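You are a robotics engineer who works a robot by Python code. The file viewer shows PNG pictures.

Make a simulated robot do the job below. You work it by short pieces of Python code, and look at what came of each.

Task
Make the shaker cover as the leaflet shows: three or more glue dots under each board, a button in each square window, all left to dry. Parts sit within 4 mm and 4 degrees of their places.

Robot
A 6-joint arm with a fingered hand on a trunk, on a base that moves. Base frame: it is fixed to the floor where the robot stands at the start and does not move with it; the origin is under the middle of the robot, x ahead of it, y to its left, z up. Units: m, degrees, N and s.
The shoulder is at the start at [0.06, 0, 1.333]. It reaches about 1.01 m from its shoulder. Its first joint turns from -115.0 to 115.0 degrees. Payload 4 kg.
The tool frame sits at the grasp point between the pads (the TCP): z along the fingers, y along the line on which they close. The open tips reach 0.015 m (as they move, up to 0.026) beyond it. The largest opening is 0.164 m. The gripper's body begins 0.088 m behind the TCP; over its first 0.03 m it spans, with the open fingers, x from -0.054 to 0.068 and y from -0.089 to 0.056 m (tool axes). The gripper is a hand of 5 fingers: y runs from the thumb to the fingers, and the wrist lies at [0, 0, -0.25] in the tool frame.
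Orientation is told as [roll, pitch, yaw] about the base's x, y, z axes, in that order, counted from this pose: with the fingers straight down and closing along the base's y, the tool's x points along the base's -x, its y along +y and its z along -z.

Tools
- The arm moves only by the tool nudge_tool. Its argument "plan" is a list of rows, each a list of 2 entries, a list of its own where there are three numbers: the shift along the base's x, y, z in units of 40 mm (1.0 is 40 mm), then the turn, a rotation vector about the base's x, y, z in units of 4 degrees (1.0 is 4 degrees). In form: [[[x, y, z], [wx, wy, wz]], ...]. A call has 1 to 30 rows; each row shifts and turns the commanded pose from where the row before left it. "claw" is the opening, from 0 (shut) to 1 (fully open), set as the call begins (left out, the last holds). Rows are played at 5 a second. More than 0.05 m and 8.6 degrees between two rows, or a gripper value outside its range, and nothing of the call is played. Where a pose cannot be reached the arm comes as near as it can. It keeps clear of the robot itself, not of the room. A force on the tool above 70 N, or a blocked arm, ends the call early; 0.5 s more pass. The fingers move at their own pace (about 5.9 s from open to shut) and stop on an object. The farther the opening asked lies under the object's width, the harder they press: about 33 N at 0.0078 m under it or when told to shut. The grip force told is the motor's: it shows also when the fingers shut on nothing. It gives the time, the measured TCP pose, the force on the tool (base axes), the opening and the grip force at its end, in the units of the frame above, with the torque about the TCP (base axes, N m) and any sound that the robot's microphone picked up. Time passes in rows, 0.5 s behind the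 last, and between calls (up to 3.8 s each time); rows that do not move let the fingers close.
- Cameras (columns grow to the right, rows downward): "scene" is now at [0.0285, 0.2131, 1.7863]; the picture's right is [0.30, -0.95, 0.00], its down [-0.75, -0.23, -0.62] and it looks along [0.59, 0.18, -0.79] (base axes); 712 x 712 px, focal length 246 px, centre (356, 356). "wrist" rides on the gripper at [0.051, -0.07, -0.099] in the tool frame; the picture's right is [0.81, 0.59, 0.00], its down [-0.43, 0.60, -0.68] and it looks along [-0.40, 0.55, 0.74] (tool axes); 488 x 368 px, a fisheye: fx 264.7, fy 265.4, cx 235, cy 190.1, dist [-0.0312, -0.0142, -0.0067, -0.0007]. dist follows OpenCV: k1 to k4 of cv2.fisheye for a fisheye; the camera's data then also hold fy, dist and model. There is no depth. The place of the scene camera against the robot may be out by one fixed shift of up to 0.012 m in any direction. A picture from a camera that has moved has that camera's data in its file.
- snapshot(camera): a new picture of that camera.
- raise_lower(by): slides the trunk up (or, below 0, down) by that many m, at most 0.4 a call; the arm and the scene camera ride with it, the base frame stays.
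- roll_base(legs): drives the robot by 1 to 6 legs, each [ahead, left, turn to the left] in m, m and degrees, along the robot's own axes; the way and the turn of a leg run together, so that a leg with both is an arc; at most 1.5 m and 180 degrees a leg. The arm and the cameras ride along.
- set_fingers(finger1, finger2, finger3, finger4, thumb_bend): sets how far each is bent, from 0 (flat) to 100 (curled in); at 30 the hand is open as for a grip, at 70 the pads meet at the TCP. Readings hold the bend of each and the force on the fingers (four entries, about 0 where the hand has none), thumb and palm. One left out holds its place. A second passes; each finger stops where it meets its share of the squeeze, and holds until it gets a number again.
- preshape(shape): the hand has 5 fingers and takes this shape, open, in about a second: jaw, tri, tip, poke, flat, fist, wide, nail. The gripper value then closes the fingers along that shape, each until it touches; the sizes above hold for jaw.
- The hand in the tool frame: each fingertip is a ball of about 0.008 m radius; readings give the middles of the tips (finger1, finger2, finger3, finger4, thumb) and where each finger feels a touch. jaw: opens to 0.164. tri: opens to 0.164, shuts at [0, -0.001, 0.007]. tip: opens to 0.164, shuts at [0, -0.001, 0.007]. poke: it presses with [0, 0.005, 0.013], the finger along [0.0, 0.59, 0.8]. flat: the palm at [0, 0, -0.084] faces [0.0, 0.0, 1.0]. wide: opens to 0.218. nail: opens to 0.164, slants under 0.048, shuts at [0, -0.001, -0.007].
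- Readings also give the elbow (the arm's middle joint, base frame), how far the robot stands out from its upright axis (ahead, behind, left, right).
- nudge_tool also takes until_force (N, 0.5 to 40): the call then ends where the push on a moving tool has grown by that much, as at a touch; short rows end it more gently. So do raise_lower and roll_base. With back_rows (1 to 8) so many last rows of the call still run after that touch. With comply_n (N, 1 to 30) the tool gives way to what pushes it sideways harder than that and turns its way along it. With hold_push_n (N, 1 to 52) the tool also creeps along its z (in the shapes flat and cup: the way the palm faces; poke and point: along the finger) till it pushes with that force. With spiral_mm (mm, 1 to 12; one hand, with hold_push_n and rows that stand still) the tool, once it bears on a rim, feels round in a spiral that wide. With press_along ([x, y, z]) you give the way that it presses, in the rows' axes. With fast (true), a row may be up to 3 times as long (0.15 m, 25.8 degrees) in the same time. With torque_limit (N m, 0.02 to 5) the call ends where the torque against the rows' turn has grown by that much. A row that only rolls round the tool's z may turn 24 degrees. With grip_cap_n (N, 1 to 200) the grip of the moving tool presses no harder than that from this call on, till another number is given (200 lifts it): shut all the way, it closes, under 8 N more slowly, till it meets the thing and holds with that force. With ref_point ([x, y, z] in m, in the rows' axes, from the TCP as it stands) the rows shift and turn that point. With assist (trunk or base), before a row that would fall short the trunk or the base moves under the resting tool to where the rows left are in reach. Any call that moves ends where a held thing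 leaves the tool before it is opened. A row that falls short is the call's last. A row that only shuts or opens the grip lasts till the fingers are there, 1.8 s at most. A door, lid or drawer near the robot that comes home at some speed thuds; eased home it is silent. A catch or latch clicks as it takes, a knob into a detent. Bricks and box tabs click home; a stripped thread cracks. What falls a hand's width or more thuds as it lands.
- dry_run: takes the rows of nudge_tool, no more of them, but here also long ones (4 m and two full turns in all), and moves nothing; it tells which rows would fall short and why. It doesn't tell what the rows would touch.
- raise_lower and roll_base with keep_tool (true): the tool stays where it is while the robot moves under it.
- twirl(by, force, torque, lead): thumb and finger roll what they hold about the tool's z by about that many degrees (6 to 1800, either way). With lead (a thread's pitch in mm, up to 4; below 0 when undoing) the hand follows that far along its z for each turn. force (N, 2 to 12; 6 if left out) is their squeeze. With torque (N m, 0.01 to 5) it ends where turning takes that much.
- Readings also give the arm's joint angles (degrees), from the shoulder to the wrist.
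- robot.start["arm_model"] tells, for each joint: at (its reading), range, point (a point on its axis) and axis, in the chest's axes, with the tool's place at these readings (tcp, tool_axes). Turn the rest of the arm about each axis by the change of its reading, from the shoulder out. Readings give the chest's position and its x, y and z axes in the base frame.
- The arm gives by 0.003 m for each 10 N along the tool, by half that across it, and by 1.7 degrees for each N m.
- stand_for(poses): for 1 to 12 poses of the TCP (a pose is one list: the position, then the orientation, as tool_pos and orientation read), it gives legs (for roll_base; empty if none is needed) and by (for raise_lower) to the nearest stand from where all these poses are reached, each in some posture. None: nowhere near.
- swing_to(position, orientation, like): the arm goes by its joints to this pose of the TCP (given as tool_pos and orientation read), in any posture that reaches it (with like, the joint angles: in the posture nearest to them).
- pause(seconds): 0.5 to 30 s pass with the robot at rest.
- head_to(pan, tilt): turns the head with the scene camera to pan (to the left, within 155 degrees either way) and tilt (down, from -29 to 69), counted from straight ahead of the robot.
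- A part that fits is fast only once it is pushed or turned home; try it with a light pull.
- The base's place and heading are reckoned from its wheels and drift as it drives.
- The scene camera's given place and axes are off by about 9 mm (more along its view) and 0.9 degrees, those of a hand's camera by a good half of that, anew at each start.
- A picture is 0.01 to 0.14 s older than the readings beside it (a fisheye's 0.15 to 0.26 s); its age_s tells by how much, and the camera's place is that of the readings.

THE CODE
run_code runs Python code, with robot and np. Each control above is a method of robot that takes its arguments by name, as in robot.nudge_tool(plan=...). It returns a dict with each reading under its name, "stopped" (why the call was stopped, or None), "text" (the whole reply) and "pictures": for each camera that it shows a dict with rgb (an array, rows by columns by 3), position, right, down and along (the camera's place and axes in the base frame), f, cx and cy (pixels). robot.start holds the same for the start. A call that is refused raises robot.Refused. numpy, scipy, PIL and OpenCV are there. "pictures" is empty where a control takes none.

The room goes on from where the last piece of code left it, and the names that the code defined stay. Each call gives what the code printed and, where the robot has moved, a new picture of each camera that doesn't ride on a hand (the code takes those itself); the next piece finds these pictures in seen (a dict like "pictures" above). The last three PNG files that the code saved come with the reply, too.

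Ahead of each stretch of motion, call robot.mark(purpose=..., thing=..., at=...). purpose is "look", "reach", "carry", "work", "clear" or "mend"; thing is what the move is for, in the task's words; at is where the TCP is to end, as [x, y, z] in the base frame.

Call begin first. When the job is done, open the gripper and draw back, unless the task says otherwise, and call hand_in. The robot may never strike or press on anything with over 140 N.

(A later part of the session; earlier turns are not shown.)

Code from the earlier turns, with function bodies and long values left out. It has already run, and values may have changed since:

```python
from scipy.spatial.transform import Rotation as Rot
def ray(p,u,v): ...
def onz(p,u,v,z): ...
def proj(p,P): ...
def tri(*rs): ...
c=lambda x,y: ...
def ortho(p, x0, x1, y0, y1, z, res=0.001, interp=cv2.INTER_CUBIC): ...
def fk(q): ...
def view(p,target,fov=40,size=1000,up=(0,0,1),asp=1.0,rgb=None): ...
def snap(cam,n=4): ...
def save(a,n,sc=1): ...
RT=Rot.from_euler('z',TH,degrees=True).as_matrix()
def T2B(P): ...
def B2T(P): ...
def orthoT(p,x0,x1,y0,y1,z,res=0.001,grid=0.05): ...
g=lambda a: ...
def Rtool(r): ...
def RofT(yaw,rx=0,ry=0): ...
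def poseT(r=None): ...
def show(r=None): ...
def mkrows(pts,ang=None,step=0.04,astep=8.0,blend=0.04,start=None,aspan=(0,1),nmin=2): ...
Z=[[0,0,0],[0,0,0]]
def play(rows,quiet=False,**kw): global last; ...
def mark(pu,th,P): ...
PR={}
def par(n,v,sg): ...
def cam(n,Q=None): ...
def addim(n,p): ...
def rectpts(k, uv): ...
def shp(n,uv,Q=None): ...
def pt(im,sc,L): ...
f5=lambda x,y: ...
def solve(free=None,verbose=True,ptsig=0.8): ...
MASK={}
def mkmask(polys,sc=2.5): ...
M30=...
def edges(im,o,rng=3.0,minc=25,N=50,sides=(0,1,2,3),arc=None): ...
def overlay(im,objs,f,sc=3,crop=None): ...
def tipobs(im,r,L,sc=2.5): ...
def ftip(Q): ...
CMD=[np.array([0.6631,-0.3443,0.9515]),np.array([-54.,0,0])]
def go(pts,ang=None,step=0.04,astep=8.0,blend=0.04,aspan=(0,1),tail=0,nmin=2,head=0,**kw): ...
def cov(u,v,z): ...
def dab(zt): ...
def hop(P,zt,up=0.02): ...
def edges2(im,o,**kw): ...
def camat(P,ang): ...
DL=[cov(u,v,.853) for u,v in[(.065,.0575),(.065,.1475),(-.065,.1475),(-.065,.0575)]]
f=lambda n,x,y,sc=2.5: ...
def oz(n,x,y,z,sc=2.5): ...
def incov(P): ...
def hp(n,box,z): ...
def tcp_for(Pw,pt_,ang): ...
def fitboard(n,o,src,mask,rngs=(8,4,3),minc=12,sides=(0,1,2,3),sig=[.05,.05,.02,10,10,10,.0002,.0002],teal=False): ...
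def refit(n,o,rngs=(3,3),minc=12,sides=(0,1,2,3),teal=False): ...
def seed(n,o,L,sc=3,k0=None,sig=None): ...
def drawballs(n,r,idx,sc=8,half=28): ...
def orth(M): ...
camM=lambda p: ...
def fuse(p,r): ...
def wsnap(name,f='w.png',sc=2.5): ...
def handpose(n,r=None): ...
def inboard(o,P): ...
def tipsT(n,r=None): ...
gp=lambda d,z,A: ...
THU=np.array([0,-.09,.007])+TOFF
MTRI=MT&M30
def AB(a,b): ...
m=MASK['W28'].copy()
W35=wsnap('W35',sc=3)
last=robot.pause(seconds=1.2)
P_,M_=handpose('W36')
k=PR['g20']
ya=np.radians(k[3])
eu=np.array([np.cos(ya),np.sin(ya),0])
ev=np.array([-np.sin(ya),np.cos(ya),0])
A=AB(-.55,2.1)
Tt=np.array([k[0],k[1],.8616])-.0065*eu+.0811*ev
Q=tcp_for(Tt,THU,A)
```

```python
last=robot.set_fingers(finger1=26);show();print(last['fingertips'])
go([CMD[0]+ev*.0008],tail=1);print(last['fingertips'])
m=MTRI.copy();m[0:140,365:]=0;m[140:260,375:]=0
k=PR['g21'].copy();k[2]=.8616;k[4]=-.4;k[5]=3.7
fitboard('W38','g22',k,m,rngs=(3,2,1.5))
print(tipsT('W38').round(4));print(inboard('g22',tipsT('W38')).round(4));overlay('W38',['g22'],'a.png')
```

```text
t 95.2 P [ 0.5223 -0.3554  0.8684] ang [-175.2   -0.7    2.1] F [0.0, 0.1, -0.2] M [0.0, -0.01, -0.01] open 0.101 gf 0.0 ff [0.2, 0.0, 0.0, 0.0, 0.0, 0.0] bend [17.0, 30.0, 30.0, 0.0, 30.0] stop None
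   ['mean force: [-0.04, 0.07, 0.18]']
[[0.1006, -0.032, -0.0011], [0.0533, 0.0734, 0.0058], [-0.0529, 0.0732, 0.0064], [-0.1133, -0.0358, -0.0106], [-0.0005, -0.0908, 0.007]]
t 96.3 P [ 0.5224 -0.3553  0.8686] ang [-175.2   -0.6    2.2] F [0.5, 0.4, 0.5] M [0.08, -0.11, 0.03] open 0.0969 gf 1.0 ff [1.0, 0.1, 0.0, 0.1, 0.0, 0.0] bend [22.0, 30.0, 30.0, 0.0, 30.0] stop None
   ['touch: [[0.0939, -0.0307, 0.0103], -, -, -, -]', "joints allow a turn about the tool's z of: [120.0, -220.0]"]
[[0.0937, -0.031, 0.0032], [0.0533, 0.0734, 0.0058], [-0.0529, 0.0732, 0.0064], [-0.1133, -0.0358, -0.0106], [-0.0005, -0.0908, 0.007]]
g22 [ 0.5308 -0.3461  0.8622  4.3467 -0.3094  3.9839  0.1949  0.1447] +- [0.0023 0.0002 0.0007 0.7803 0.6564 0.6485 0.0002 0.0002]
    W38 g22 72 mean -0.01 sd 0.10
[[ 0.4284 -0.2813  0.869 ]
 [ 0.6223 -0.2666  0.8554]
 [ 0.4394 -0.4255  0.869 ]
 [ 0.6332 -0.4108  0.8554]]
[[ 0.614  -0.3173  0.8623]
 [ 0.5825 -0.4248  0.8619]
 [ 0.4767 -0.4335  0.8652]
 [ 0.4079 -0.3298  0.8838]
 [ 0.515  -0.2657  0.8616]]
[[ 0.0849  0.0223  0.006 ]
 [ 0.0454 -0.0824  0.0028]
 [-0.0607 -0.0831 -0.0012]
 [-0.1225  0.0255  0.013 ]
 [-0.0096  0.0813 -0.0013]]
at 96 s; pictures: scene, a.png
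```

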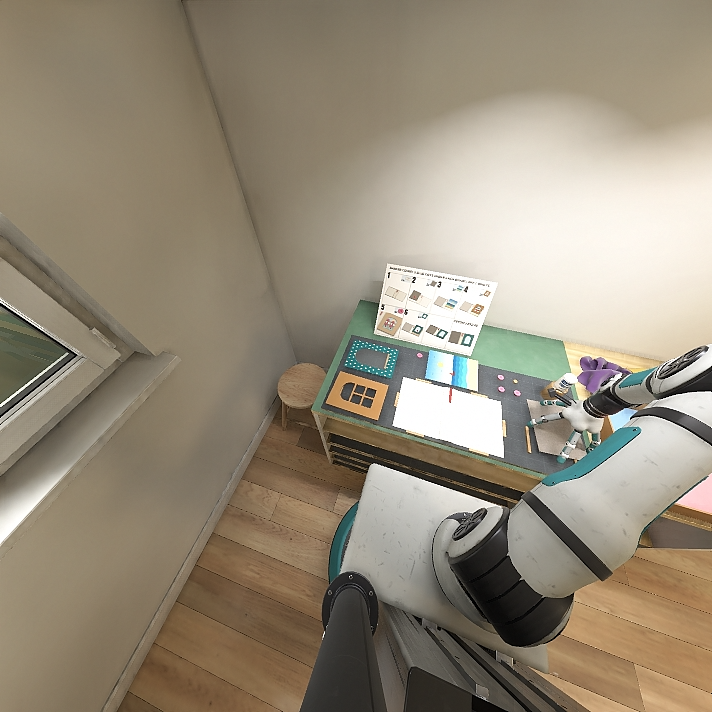

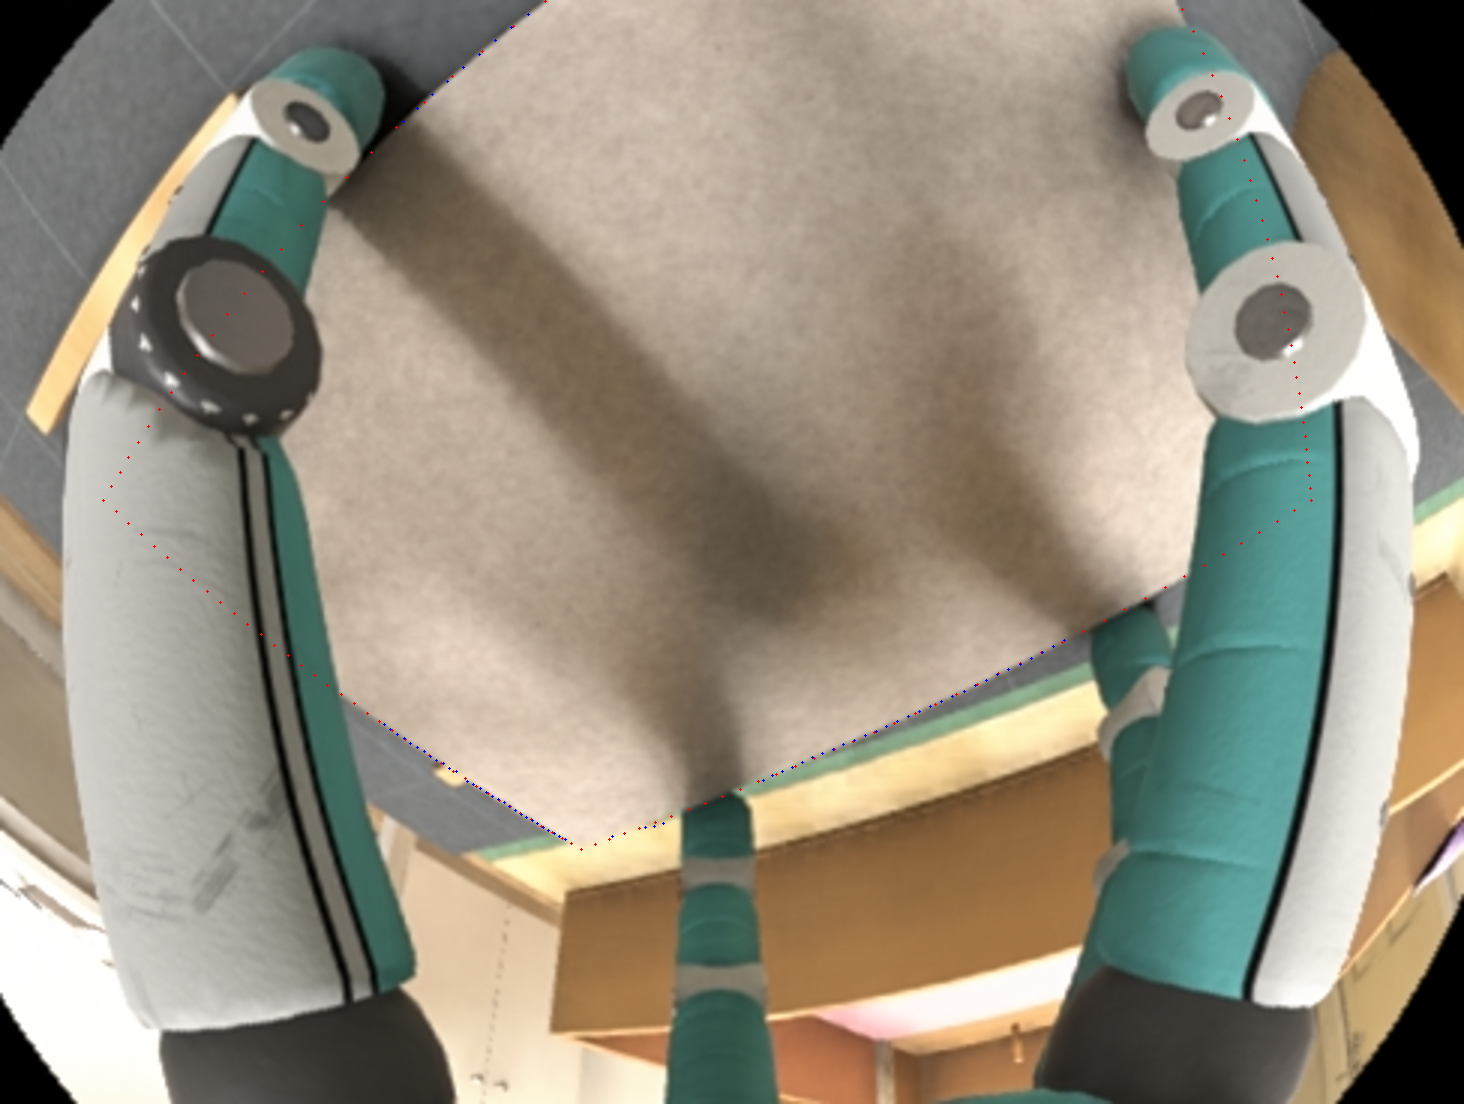

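```python
mark('reach','grey board',CMD[0])
last=robot.set_fingers(thumb_bend=45,finger2=45,finger3=45);show();print(last['fingertips'])
play([Z]*2);print(last['fingertips'])
fitboard('W39','g23',PR['g22'],m,rngs=(3,2,1.5))
print(tipsT('W39').round(4));print(inboard('g23',tipsT('W39')).round(4));overlay('W39',['g23'],'a.png')
```

```text
t 97.6 P [ 0.5225 -0.3554  0.8686] ang [-175.3   -0.7    1.9] F [1.2, 0.4, 2.3] M [-0.03, -0.16, 0.0] open 0.0952 gf 3.2 ff [1.2, 2.3, 1.8, 0.0, 2.5, 0.1] bend [24.0, 32.0, 32.0, 0.0, 31.0] stop None
   ['mean force: [0.62, -0.41, 2.06]', 'touch: [[0.0927, -0.0293, 0.0095], [0.0511, 0.0652, 0.0117], [-0.0499, 0.0612, 0.0058], -, [0.0007, -0.0824, 0.0062]]']
[[0.0934, -0.0298, 0.0038], [0.0499, 0.0695, 0.008], [-0.0506, 0.0692, 0.0088], [-0.1133, -0.0358, -0.0106], [0.0003, -0.088, 0.0067]]
t 98.1 P [ 0.5226 -0.3554  0.8686] ang [-175.2   -0.6    1.9] F [1.0, -1.1, 3.0] M [-0.01, -0.14, -0.02] open 0.095 gf 4.7 ff [1.2, 2.3, 1.8, 0.1, 2.4, 0.0] bend [24.0, 32.0, 32.0, 0.0, 31.0] stop None
   ['mean force: [0.92, -0.28, 3.05]', 'touch: [[0.093, -0.0293, 0.0103], [0.0502, 0.0651, 0.0109], [-0.0494, 0.0616, 0.0054], -, [-0.001, -0.0822, 0.0062]]', "joints allow a turn about the tool's z of: [120.0, -220.0]"]
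[[0.0929, -0.0287, 0.0029], [0.0499, 0.0695, 0.008], [-0.0506, 0.0692, 0.0088], [-0.1133, -0.0358, -0.0106], [0.0003, -0.088, 0.0067]]
g23 [ 0.5304 -0.3454  0.862   3.8942 -0.164   4.1281  0.1949  0.1447] +- [0.0033 0.0003 0.0009 1.1113 0.8569 0.8956 0.0002 0.0002]
    W39 g23 70 mean -0.01 sd 0.14
[[ 0.4285 -0.2798  0.8691]
 [ 0.6224 -0.2666  0.8551]
 [ 0.4383 -0.4241  0.8688]
 [ 0.6322 -0.4109  0.8548]]
[[ 0.6132 -0.3198  0.8628]
 [ 0.5785 -0.4214  0.8599]
 [ 0.4783 -0.4295  0.8625]
 [ 0.4076 -0.33    0.8832]
 [ 0.5158 -0.2686  0.8617]]
[[ 0.084   0.0199  0.0069]
 [ 0.0428 -0.0791  0.0012]
 [-0.0575 -0.0804 -0.0035]
 [-0.1226  0.0237  0.0124]
 [-0.0093  0.0776 -0.0011]]
at 98 s; pictures: scene, a.png
```

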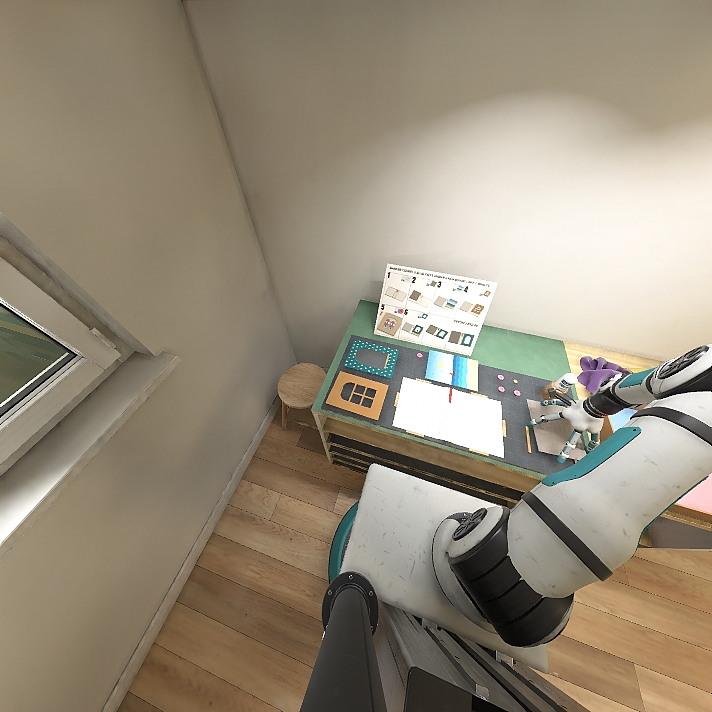

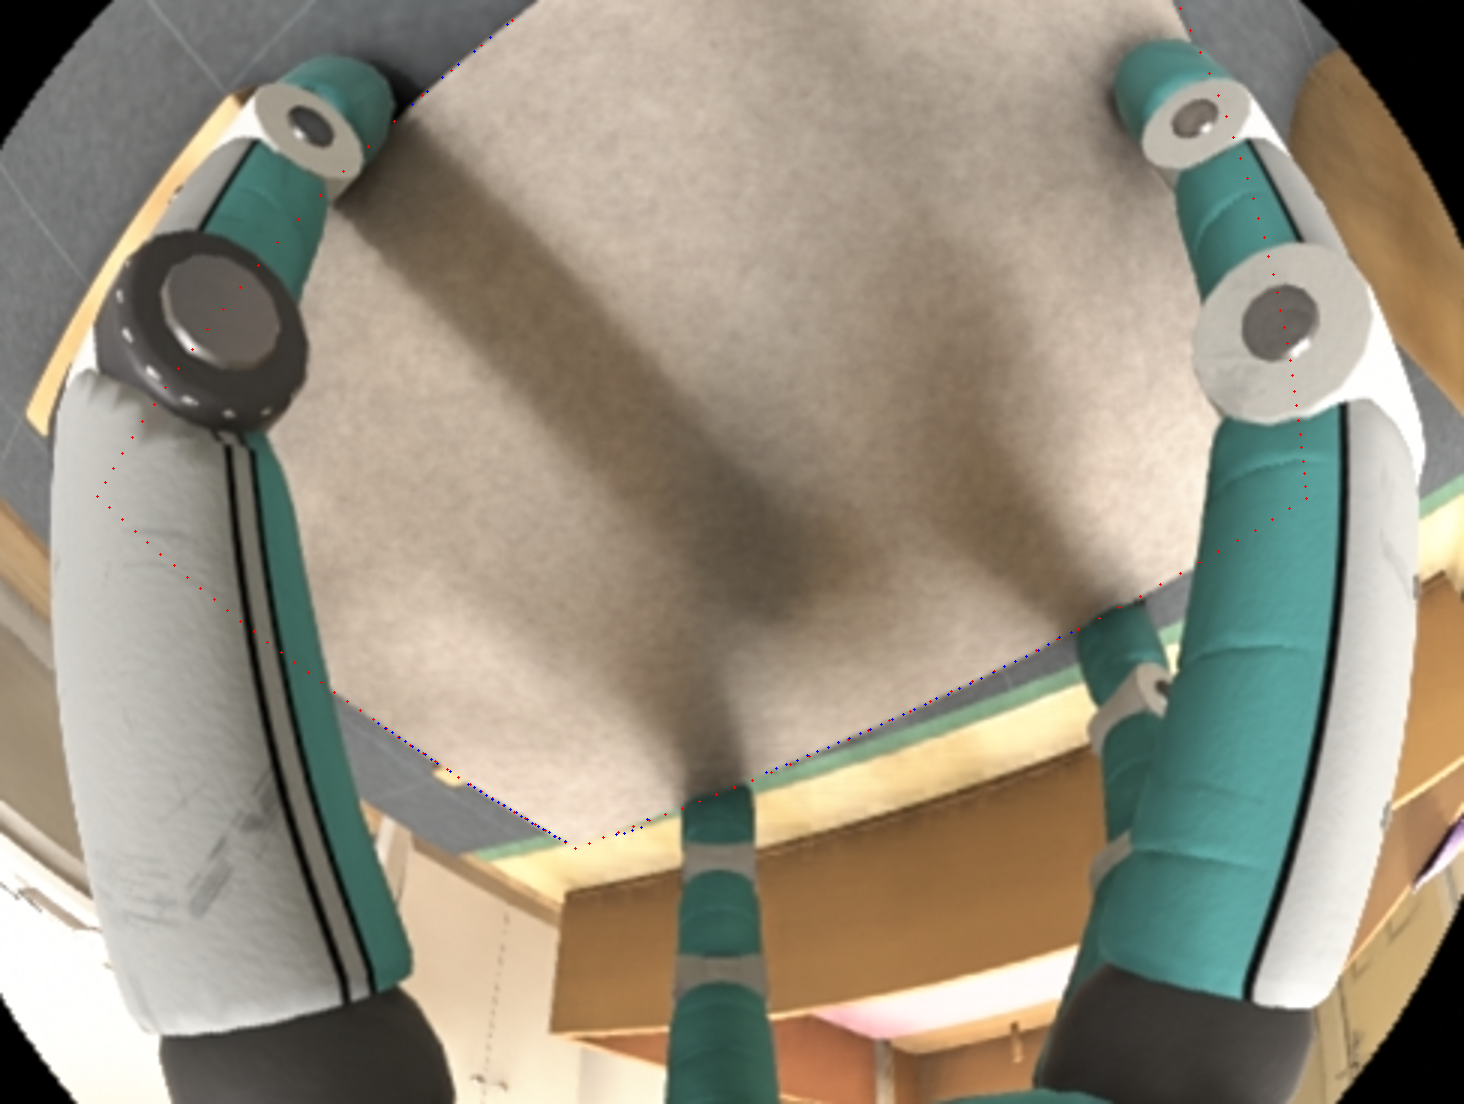

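```python
play([Z]*5,claw=0.915,grip_cap_n=6);print(last['fingertips'],last['shape'])
fitboard('W40','g24',PR['g23'],m,rngs=(4,2,1.5))
print(inboard('g24',tipsT('W40')).round(4));overlay('W40',['g24'],'a.png')
```

```text
t 99.6 P [ 0.5219 -0.3548  0.8686] ang [-175.2   -0.7    1.9] F [0.6, -1.0, 0.7] M [-0.05, -0.06, 0.03] open 0.1613 gf 6.5 ff [1.0, 3.0, 2.5, 1.2, 5.2, 0.1] bend [23.0, 32.0, 32.0, 21.0, 31.0] stop None
   ['mean force: [0.46, 0.06, 1.6]', 'touch: [[0.0942, -0.0309, 0.0104], [0.0496, 0.0646, 0.0086], [-0.049, 0.0639, 0.0054], [-0.09, -0.0306, 0.004], [-0.0003, -0.0803, 0.0067]]', "joints allow a turn about the tool's z of: [120.0, -220.0]"]
[[0.0938, -0.0305, 0.0035], [0.0501, 0.0707, 0.0076], [-0.05, 0.0695, 0.0082], [-0.0957, -0.0313, 0.0018], [-0.0001, -0.087, 0.007]] tri
g24 [ 0.5301 -0.3458  0.8622  4.0416 -0.0569  4.0427  0.1949  0.1447] +- [0.0028 0.0002 0.0008 0.9725 0.7685 0.7841 0.0002 0.0002]
    W40 g24 71 mean -0.02 sd 0.12
[[ 0.4281 -0.2805  0.8694]
 [ 0.622  -0.2668  0.8557]
 [ 0.4383 -0.4248  0.8688]
 [ 0.6322 -0.4111  0.8551]]
[[ 0.0851  0.0225  0.0057]
 [ 0.043  -0.0794  0.0014]
 [-0.0571 -0.0796 -0.0028]
 [-0.1043  0.0206  0.0006]
 [-0.0094  0.0776 -0.0019]]
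at 100 s; pictures: scene, a.png
```

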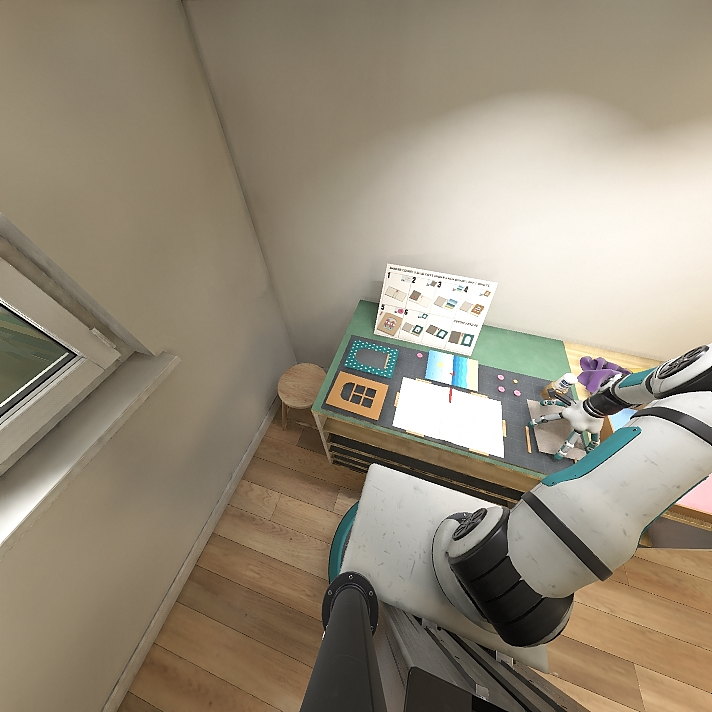

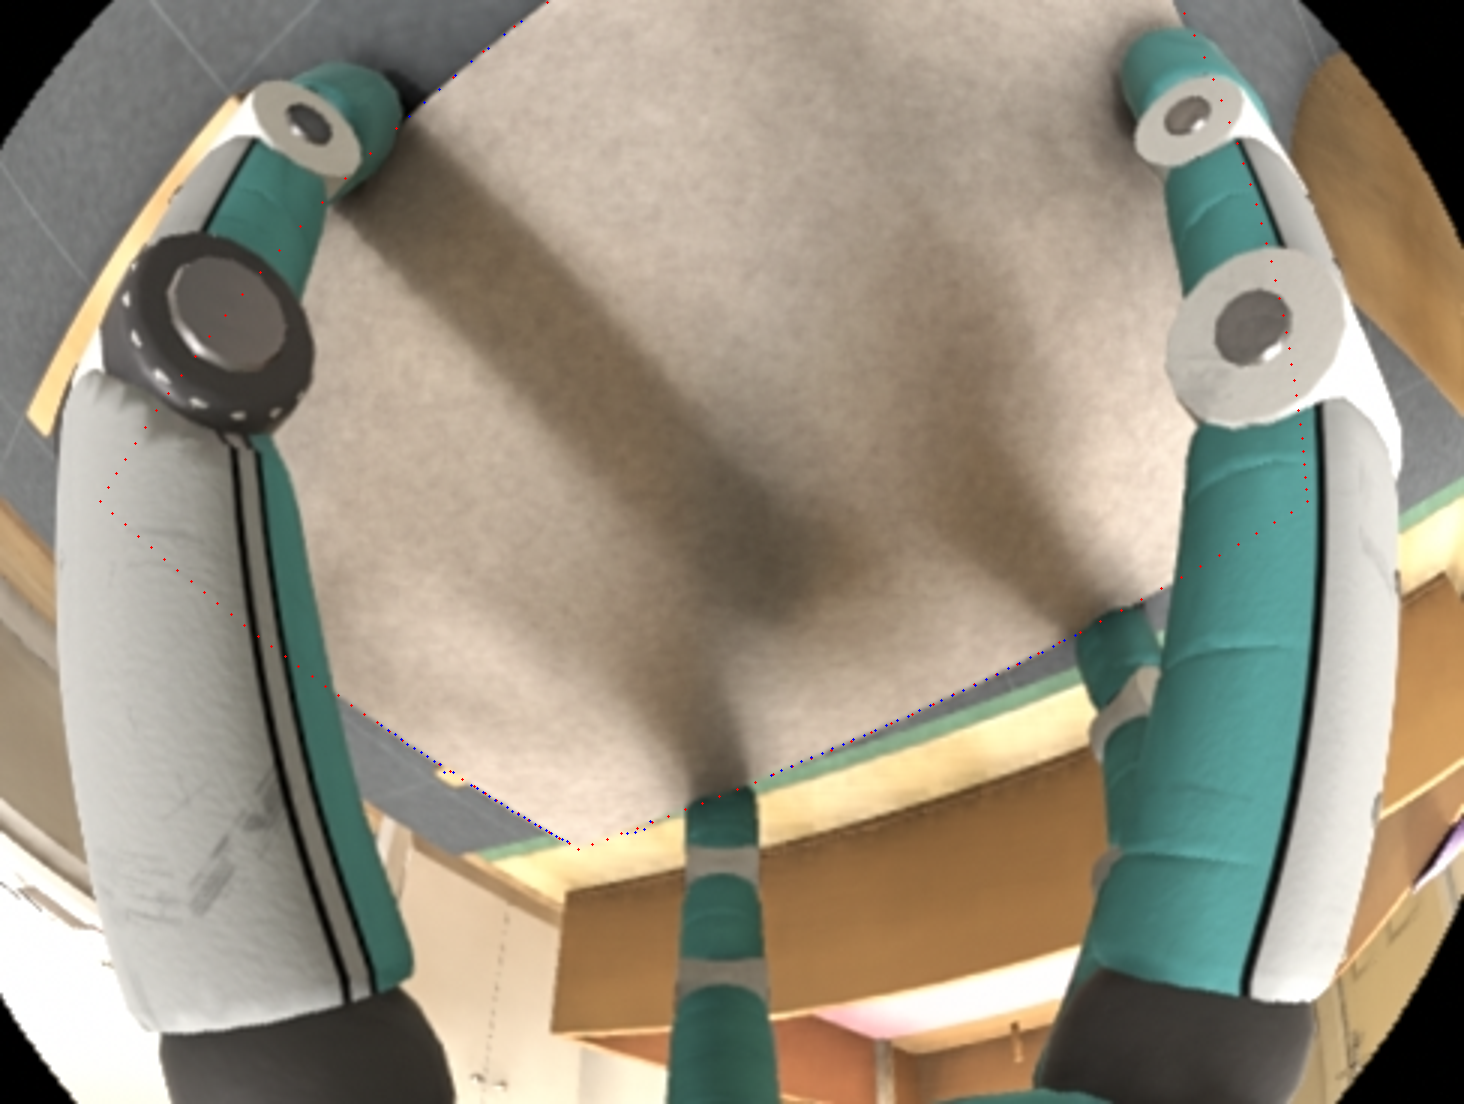

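```python
last=robot.set_fingers(finger1=0);show();print(last['fingertips'])
```

```text
t 100.6 P [ 0.5224 -0.3541  0.8677] ang [-175.3   -0.7    2.1] F [-0.1, 0.4, 1.0] M [-0.1, -0.07, 0.01] open 0.1001 gf 6.1 ff [0.1, 2.8, 2.6, 1.3, 5.1, 0.0] bend [16.0, 31.0, 32.0, 21.0, 31.0] stop None
   ['mean force: [-0.13, -0.09, 1.2]', 'touch: [-, [0.051, 0.0658, 0.0098], [-0.0489, 0.0645, 0.0053], [-0.0899, -0.0316, 0.0044], [-0.0005, -0.0812, 0.0062]]']
[[0.102, -0.0332, -0.0029], [0.0499, 0.0705, 0.0067], [-0.0488, 0.0699, 0.0073], [-0.0957, -0.0313, 0.0018], [-0.0001, -0.087, 0.007]]
at 101 s; pictures: scene
```

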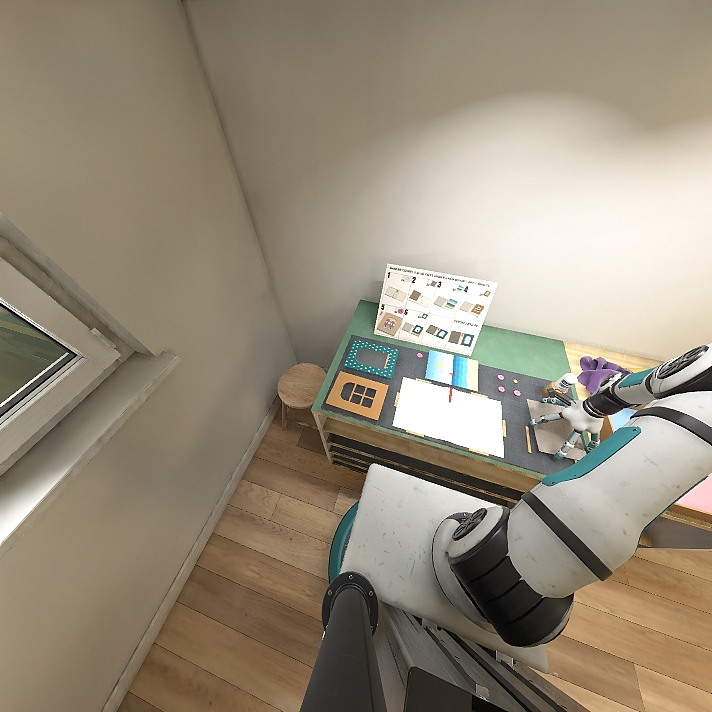

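```python
mark('carry','grey board',[.465,.098,.872])
go([CMD[0]+[-.002,0,.015],CMD[0]+[-.02,.01,.035]],[-176,-.6,0],step=.008,blend=.008,tail=1)
print(last['fingertips'])
def rel(n,o):
    P,M=handpose(n);k=PR[o];Mb=Rot.from_rotvec(np.radians([k[4],k[5],0])).as_matrix()@Rot.from_euler('z',k[3],degrees=True).as_matrix()
    return M.T@(k[:3]-P),M.T@Mb
def angs(M):
    z=M[:,2];rv=np.cross([0,0,1],z);tl=Rot.from_rotvec(rv*np.arcsin(min(1,np.linalg.norm(rv)))/max(np.linalg.norm(rv),1e-9))
    return np.array([np.degrees((tl.inv()*Rot.from_matrix(M)).as_rotvec()[2]),*np.degrees(tl.as_rotvec()[:2])])
def predict(rl,size):
    P,a=poseT();M=RT.T@RofT(*a);return np.r_[P+M@rl[0],angs(M@rl[1]),size]
RL=rel('W40','g24')
fitboard('W41','g25',predict(RL,PR['g24'][6:]),MTRI,rngs=(4,2,1.5))
print(inboard('g25',tipsT('W41')).round(4));overlay('W41',['g25'],'a.png')
for P in[(.48,-.09,.92),(.5,-.07,.92),(.48,-.06,.91),(.5,-.1,.95)]: print(P,(proj(camat(P,-180),T2B(DL))*3).round().tolist())
```

```text
t 102.4 P [ 0.5034 -0.3438  0.9013] ang [-176.2   -0.5    0.4] F [0.3, 0.5, 0.0] M [-0.01, -0.01, -0.03] open 0.103 gf 0.0 ff [0.0, 0.0, 0.0, 0.0, 0.0, 0.0] bend [11.0, 34.0, 34.0, 23.0, 33.0] stop stopped in row 8: the held thing left the tool; the commanded pose is now the measured one
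   ["joints allow a turn about the tool's z of: [120.0, -220.0]", 'stopped in row 8: the held thing left the tool; the commanded pose is now the measured one']
[[0.108, -0.0347, -0.0075], [0.0479, 0.0658, 0.0092], [-0.0473, 0.0653, 0.0095], [-0.0929, -0.0309, 0.0025], [0.0001, -0.079, 0.0091]]
g25 [ 0.5129 -0.3336  0.8974  2.2088 -1.0911  2.5526  0.1949  0.1447] +- [0.0007 0.0002 0.0004 0.3279 0.3264 0.3888 0.0002 0.0002]
    W41 g25 36 mean -0.01 sd 0.16
[[ 0.4128 -0.265   0.9006]
 [ 0.6073 -0.2576  0.8918]
 [ 0.4184 -0.4095  0.9031]
 [ 0.613  -0.4021  0.8943]]
[[ 0.0967  0.0266  0.0167]
 [ 0.0402 -0.0754 -0.003 ]
 [-0.0549 -0.0775 -0.0071]
 [-0.1034  0.0173 -0.0012]
 [-0.0116  0.068  -0.0038]]
(0.48, -0.09, 0.92) [[504.0, -255.0], [-3000.0, -3000.0], [9.0, 11.0], [116.0, 138.0]]
(0.5, -0.07, 0.92) [[476.0, -167.0], [-3000.0, -3000.0], [-7.0, 83.0], [122.0, 237.0]]
(0.48, -0.06, 0.91) [[581.0, -206.0], [-3000.0, -3000.0], [10.0, 53.0], [156.0, 220.0]]
(0.5, -0.1, 0.95) [[441.0, -202.0], [-3000.0, -3000.0], [24.0, 23.0], [127.0, 141.0]]
at 102 s; pictures: scene, a.png
```

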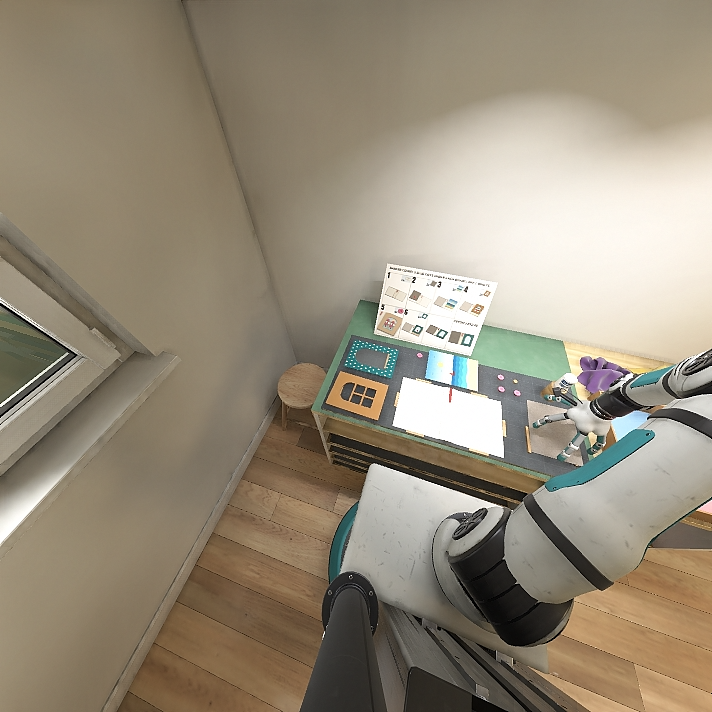

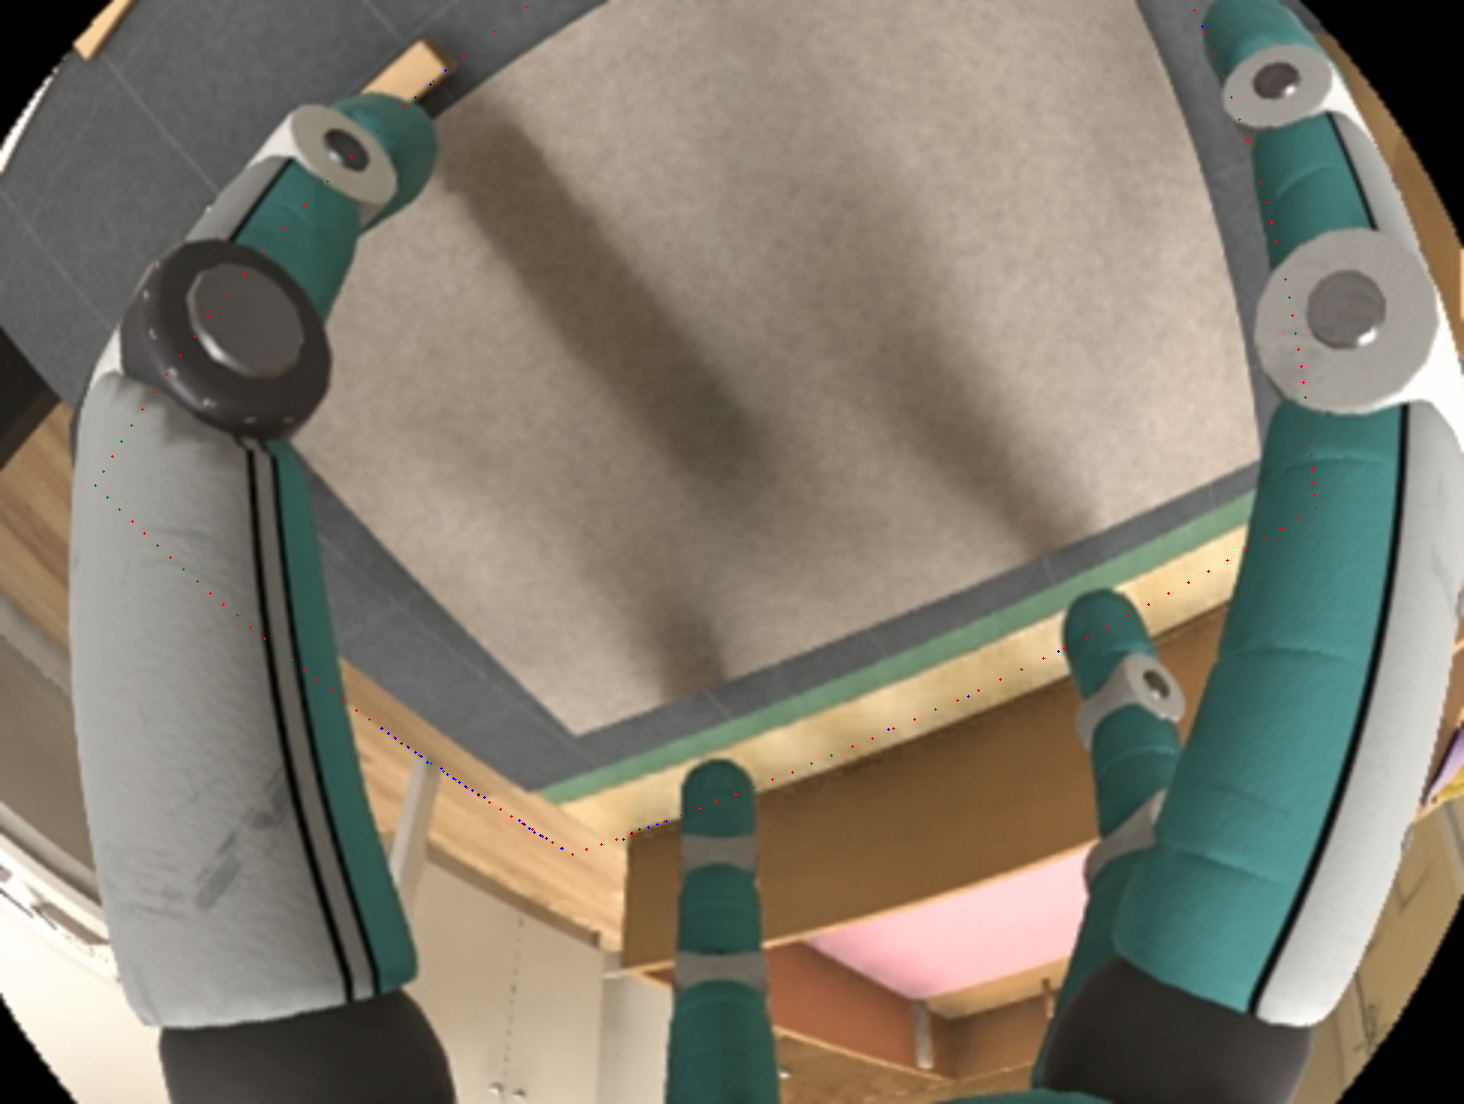

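```python
CMD[:]=list(poseT())
par('g25',[.52,-.333,.8606,3,-4,0,.1948,.1447],[.05,.05,.02,10,10,10,.0002,.0002])
seed('W41','g25',[(1,(604,3)),(1,(520,56)),(1,(445,111)),(2,(305,457)),(2,(450,612)),(2,(570,729)),(3,(590,732)),(3,(900,618)),(3,(1250,464)),(0,(1137,3)),(0,(1205,200)),(0,(1255,420))])
m2=MTRI.copy();m2[25:90,80:152]=0;m2[190:260,350:]=0;MASK['W41']=m2
refit('W41','g25',(2,1.5));overlay('W41',['g25'],'a.png')
```

```text
seed [ 0.5172 -0.3361  0.8621 -1.3535 -4.0685 -0.0082  0.1947  0.1449] [-0.4 -0.6 -0.   0.1  0.6  0.8  0.5  1.7 -0.2  1.7 -2.7 -0.2]
g25 [ 0.5173 -0.336   0.8624 -1.3469 -3.78    0.054   0.1948  0.1447] +- [0.0003 0.0002 0.0002 0.1984 0.2088 0.228  0.0002 0.0002]
    W41 g25 118 mean -0.00 sd 0.07
[[ 0.4216 -0.2615  0.8575]
 [ 0.6164 -0.2661  0.8576]
 [ 0.4182 -0.4058  0.8671]
 [ 0.613  -0.4104  0.8672]]
at 102 s; pictures: a.png
```

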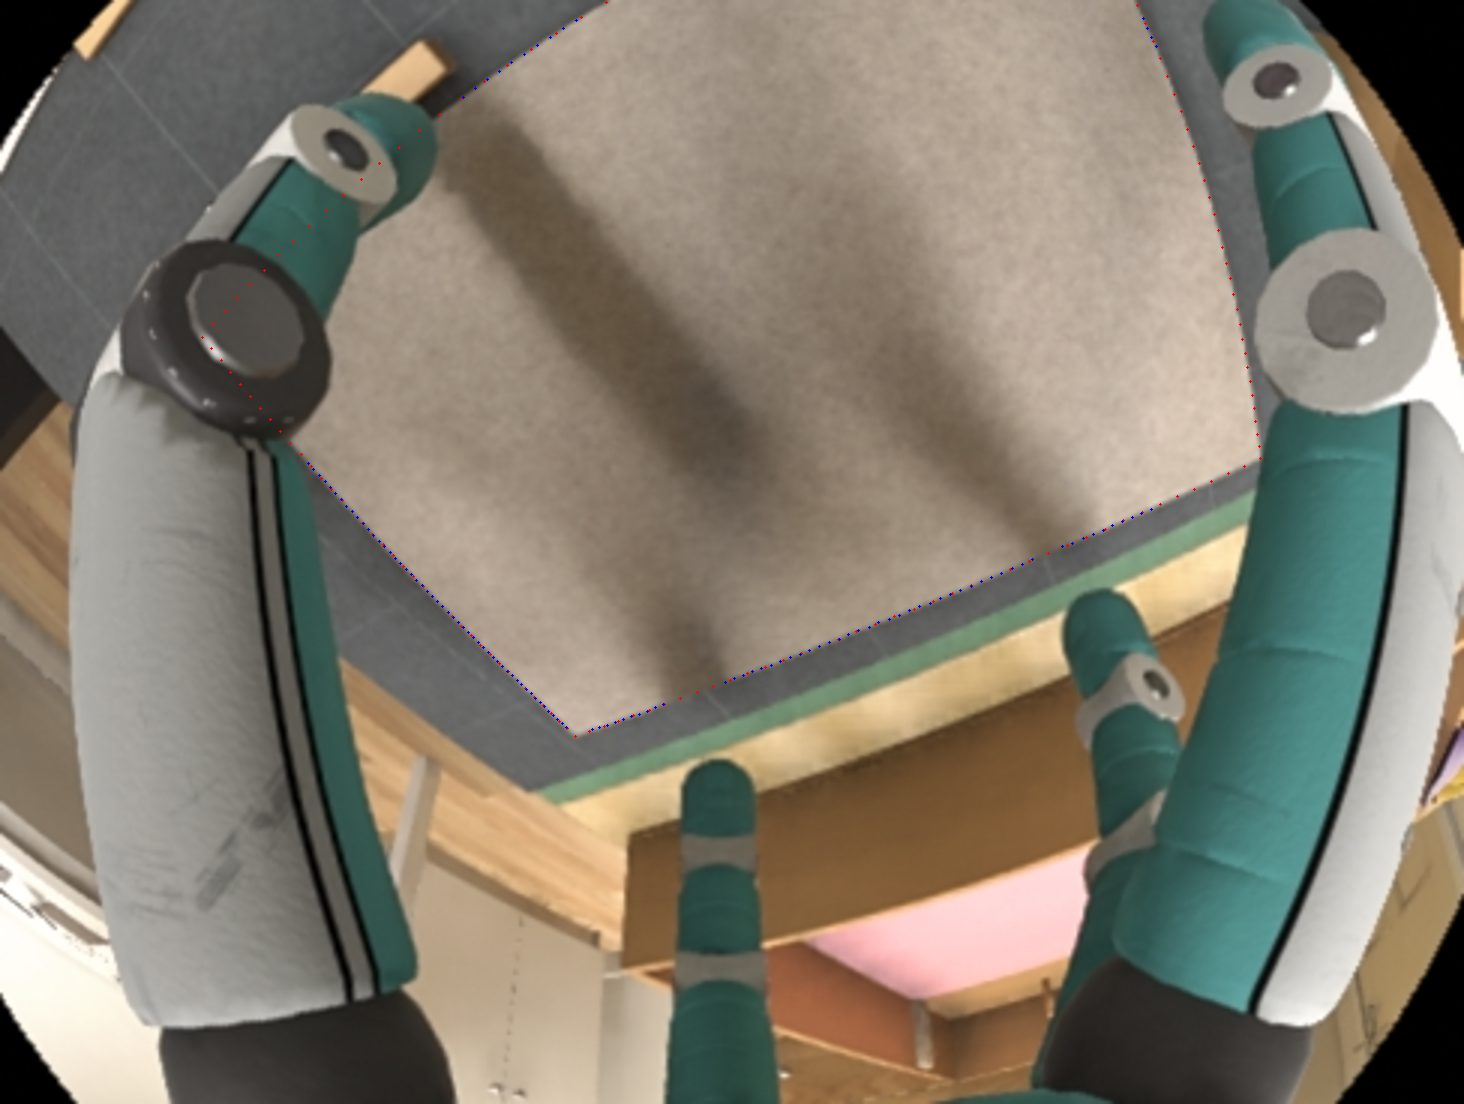

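```python
A=[-181,-11,0]
Pa=tcp_for([.527,-.254,.868],THU,A);Pb=tcp_for([.527,-.254,.8585],THU,A)
mark('mend','grey board',Pb+[0,-.052,0])
last=robot.preshape(shape='jaw')
go([Pa+[0,0,.012],Pa],A,step=.008,astep=2.5,blend=.005,claw=1.0);print(last['fingertips'])
go([Pb],A,step=.002,until_force=2.0)
P=CMD[0].copy();P[:2]=Pb[:2]
go([P+[0,-.002,.0014],P+[0,-.028,.0014]],step=.005,blend=.001,until_force=5,tail=1)
fitboard('W42','g26',[.517,-.36,.861,-1.3,-5,0,.1948,.1447],M30,rngs=(5,3,2))
print(tipsT('W42').round(4));overlay('W42',['g26'],'a.png')
```

```text
t 105.0 P [ 0.5243 -0.3405  0.8906] ang [-180.8  -10.8   -0.1] F [-0.7, -0.1, -0.3] M [0.01, -0.05, -0.01] open 0.1633 gf 0.1 ff [0.0, 0.1, 0.0, 0.0, 0.0, 0.1] bend [30.0, 30.0, 30.0, 30.0, 30.0] stop None
   ["joints allow a turn about the tool's z of: [100.0, -240.0]"]
[[0.0857, -0.0287, 0.0058], [0.052, 0.0722, 0.0055], [-0.0524, 0.0733, 0.0064], [-0.0859, -0.0282, 0.0061], [-0.0008, -0.0899, 0.0069]]
t 106.8 P [ 0.524  -0.3417  0.8826] ang [-180.8  -10.8   -0.1] F [0.3, 0.0, -0.2] M [0.0, -0.02, -0.02] open 0.1633 gf 0.0 ff [0.1, 0.0, 0.1, 0.0, 0.3, 0.0] bend [30.0, 30.0, 30.0, 30.0, 30.0] stop None
   ["joints allow a turn about the tool's z of: [100.0, -240.0]"]
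t 109.0 P [ 0.5232 -0.3678  0.8841] ang [-180.7  -10.7   -0.4] F [-0.7, -0.1, 2.4] M [0.23, 0.06, -0.03] open 0.1633 gf 0.1 ff [0.0, 0.0, 0.1, 0.0, 2.3, 0.1] bend [30.0, 30.0, 30.0, 30.0, 29.0] stop None
   ['touch: [-, -, -, -, [-0.002, -0.0953, 0.0115]]', "joints allow a turn about the tool's z of: [100.0, -240.0]"]
g26 [ 0.5197 -0.3551  0.8596 -1.0833 -3.7963  1.5415  0.1948  0.1447] +- [0.0018 0.0081 0.0026 3.5055 2.6957 2.6726 0.0002 0.0002]
    W42 g26 93 mean 0.01 sd 0.12
[[ 0.4236 -0.281   0.8572]
 [ 0.6183 -0.2848  0.8522]
 [ 0.421  -0.4253  0.8669]
 [ 0.6157 -0.4292  0.8619]]
[[ 0.6104 -0.3423  0.8751]
 [ 0.5752 -0.441   0.8938]
 [ 0.4708 -0.4408  0.8922]
 [ 0.4388 -0.3406  0.8734]
 [ 0.5258 -0.2797  0.8637]]
at 109 s; pictures: scene, a.png
```

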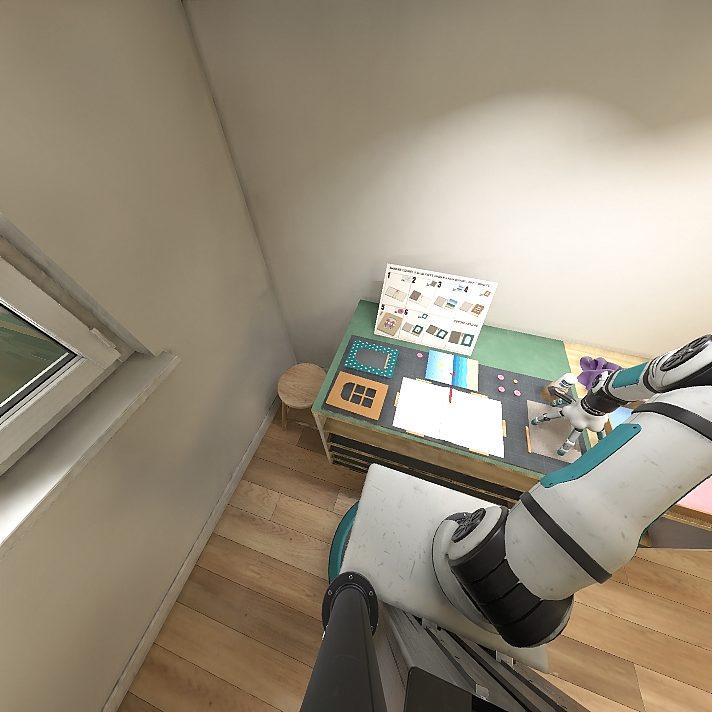

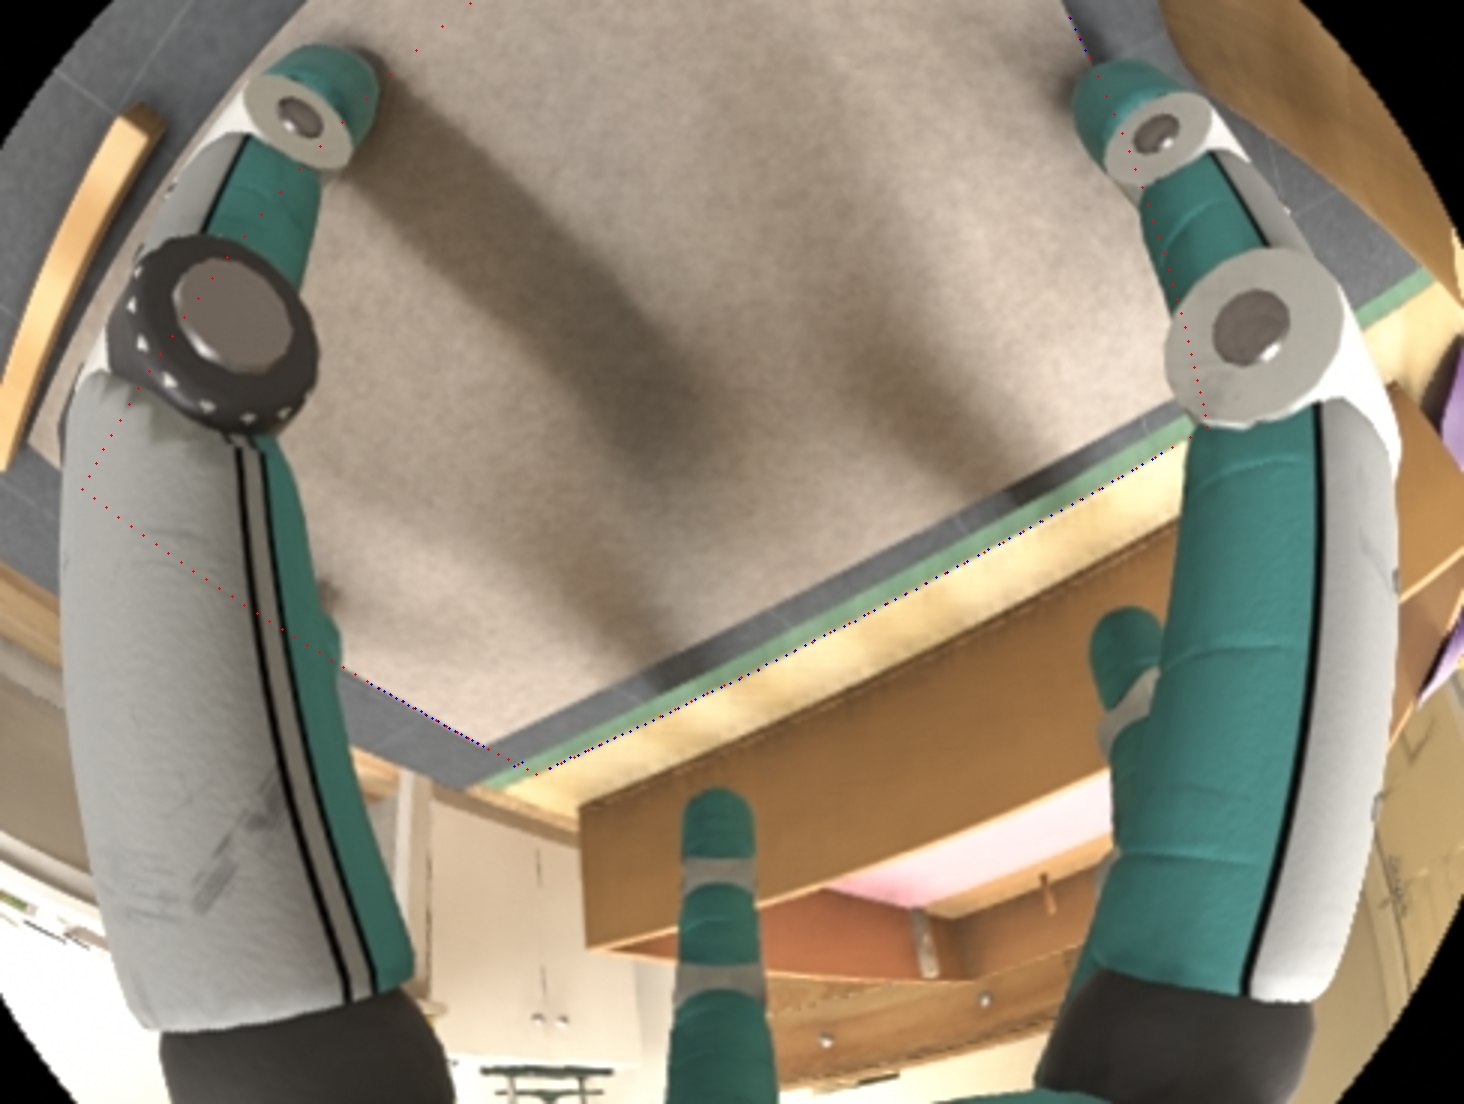

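```python
par('g26',[.517,-.338,.8606,-1.3,-4,0,.1948,.1447],[.05,.05,.02,10,10,10,.0002,.0002])
seed('W42','g26',[(1,(303,3)),(1,(225,98)),(1,(160,195)),(1,(60,372)),(2,(35,450)),(2,(350,670)),(2,(470,739)),(3,(495,738)),(3,(800,596)),(3,(1165,402)),(0,(1063,3)),(0,(1088,52))])
refit('W42','g26',(2,1.5))
k=PR['g26'];ya=np.radians(k[3]);eu=np.array([np.cos(ya),np.sin(ya),0]);ev=np.array([-np.sin(ya),np.cos(ya),0])
A=AB(-.3,0.3)
Tt=np.array([k[0],k[1],.8618])+(0.5165-k[0]-.0816*ev[0])*eu+.0816*ev
Q=tcp_for(Tt,THU,A);print(Tt,Q,A)
go([CMD[0]+[0,0,.008],Q+[0,0,.018]],A,step=.008,astep=2.5,blend=.005,aspan=(.15,1))
last=robot.preshape(shape='tri')
go([Q],A,step=.004,tail=1)
fitboard('W43','g27',PR['g26'],MTRI,rngs=(3,2,1.5),sig=[.05,.05,.001,10,.3,.3,.0002,.0002])
print(tipsT('W43').round(4));print(inboard('g27',tipsT('W43')).round(4));overlay('W43',['g27'],'a.png')
```

```text
seed [ 0.518  -0.337   0.8599 -0.7955 -3.6998 -0.451   0.1949  0.1446] [-1.5  0.2  2.5 -0.1  0.1 -0.5 -1.3 -2.3  1.3 -1.   0.1  0.5]
g26 [ 0.5183 -0.3367  0.8596 -1.3238 -3.6599  0.0015  0.1948  0.1447] +- [0.0002 0.0002 0.0002 0.1148 0.1826 0.1151 0.0002 0.0002]
    W42 g26 129 mean -0.01 sd 0.07
[[ 0.4226 -0.2623  0.8549]
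 [ 0.6173 -0.2668  0.8552]
 [ 0.4192 -0.4067  0.8641]
 [ 0.614  -0.4111  0.8644]]
[ 0.51650098 -0.25505419  0.8618    ] [ 0.51357392 -0.34417771  0.86827159] [np.float64(-181.3237635434532), np.float64(-0.292989341035602), np.float64(0.3068505271944692)]
t 110.7 P [ 0.5136 -0.3437  0.8883] ang [-181.3   -0.5    0.3] F [0.3, -0.3, -0.3] M [-0.04, 0.01, 0.03] open 0.1633 gf 0.0 ff [0.0, 0.1, 0.0, 0.0, 0.0, 0.0] bend [30.0, 30.0, 30.0, 30.0, 30.0] stop None
   ["joints allow a turn about the tool's z of: [110.0, -220.0]"]
t 113.4 P [ 0.5123 -0.3447  0.8701] ang [-181.3   -0.7    0.3] F [-0.6, -0.3, 0.2] M [0.03, -0.02, 0.02] open 0.1633 gf 0.1 ff [0.1, 0.1, 0.1, 0.0, 0.1, 0.1] bend [0.0, 30.0, 30.0, 0.0, 30.0] stop None
   ["joints allow a turn about the tool's z of: [110.0, -220.0]"]
g27 [ 0.5186 -0.3371  0.8606 -1.3703 -3.8201  0.0003  0.1948  0.1447] +- [0.0003 0.0001 0.0002 0.1708 0.1951 0.1615 0.0002 0.0002]
    W43 g27 88 mean -0.02 sd 0.06
[[ 0.423  -0.2626  0.8556]
 [ 0.6177 -0.2672  0.8559]
 [ 0.4195 -0.4069  0.8652]
 [ 0.6142 -0.4116  0.8655]]
[[ 0.6257 -0.3122  0.8794]
 [ 0.5631 -0.4192  0.866 ]
 [ 0.4587 -0.4181  0.8655]
 [ 0.4002 -0.3078  0.8826]
 [ 0.5148 -0.2576  0.8626]]
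[[ 0.1065  0.0261  0.0205]
 [ 0.0464 -0.0813 -0.0001]
 [-0.058  -0.0825 -0.0004]
 [-0.119   0.0249  0.0239]
 [-0.0057  0.0791  0.0074]]
at 113 s; pictures: scene, a.png
```

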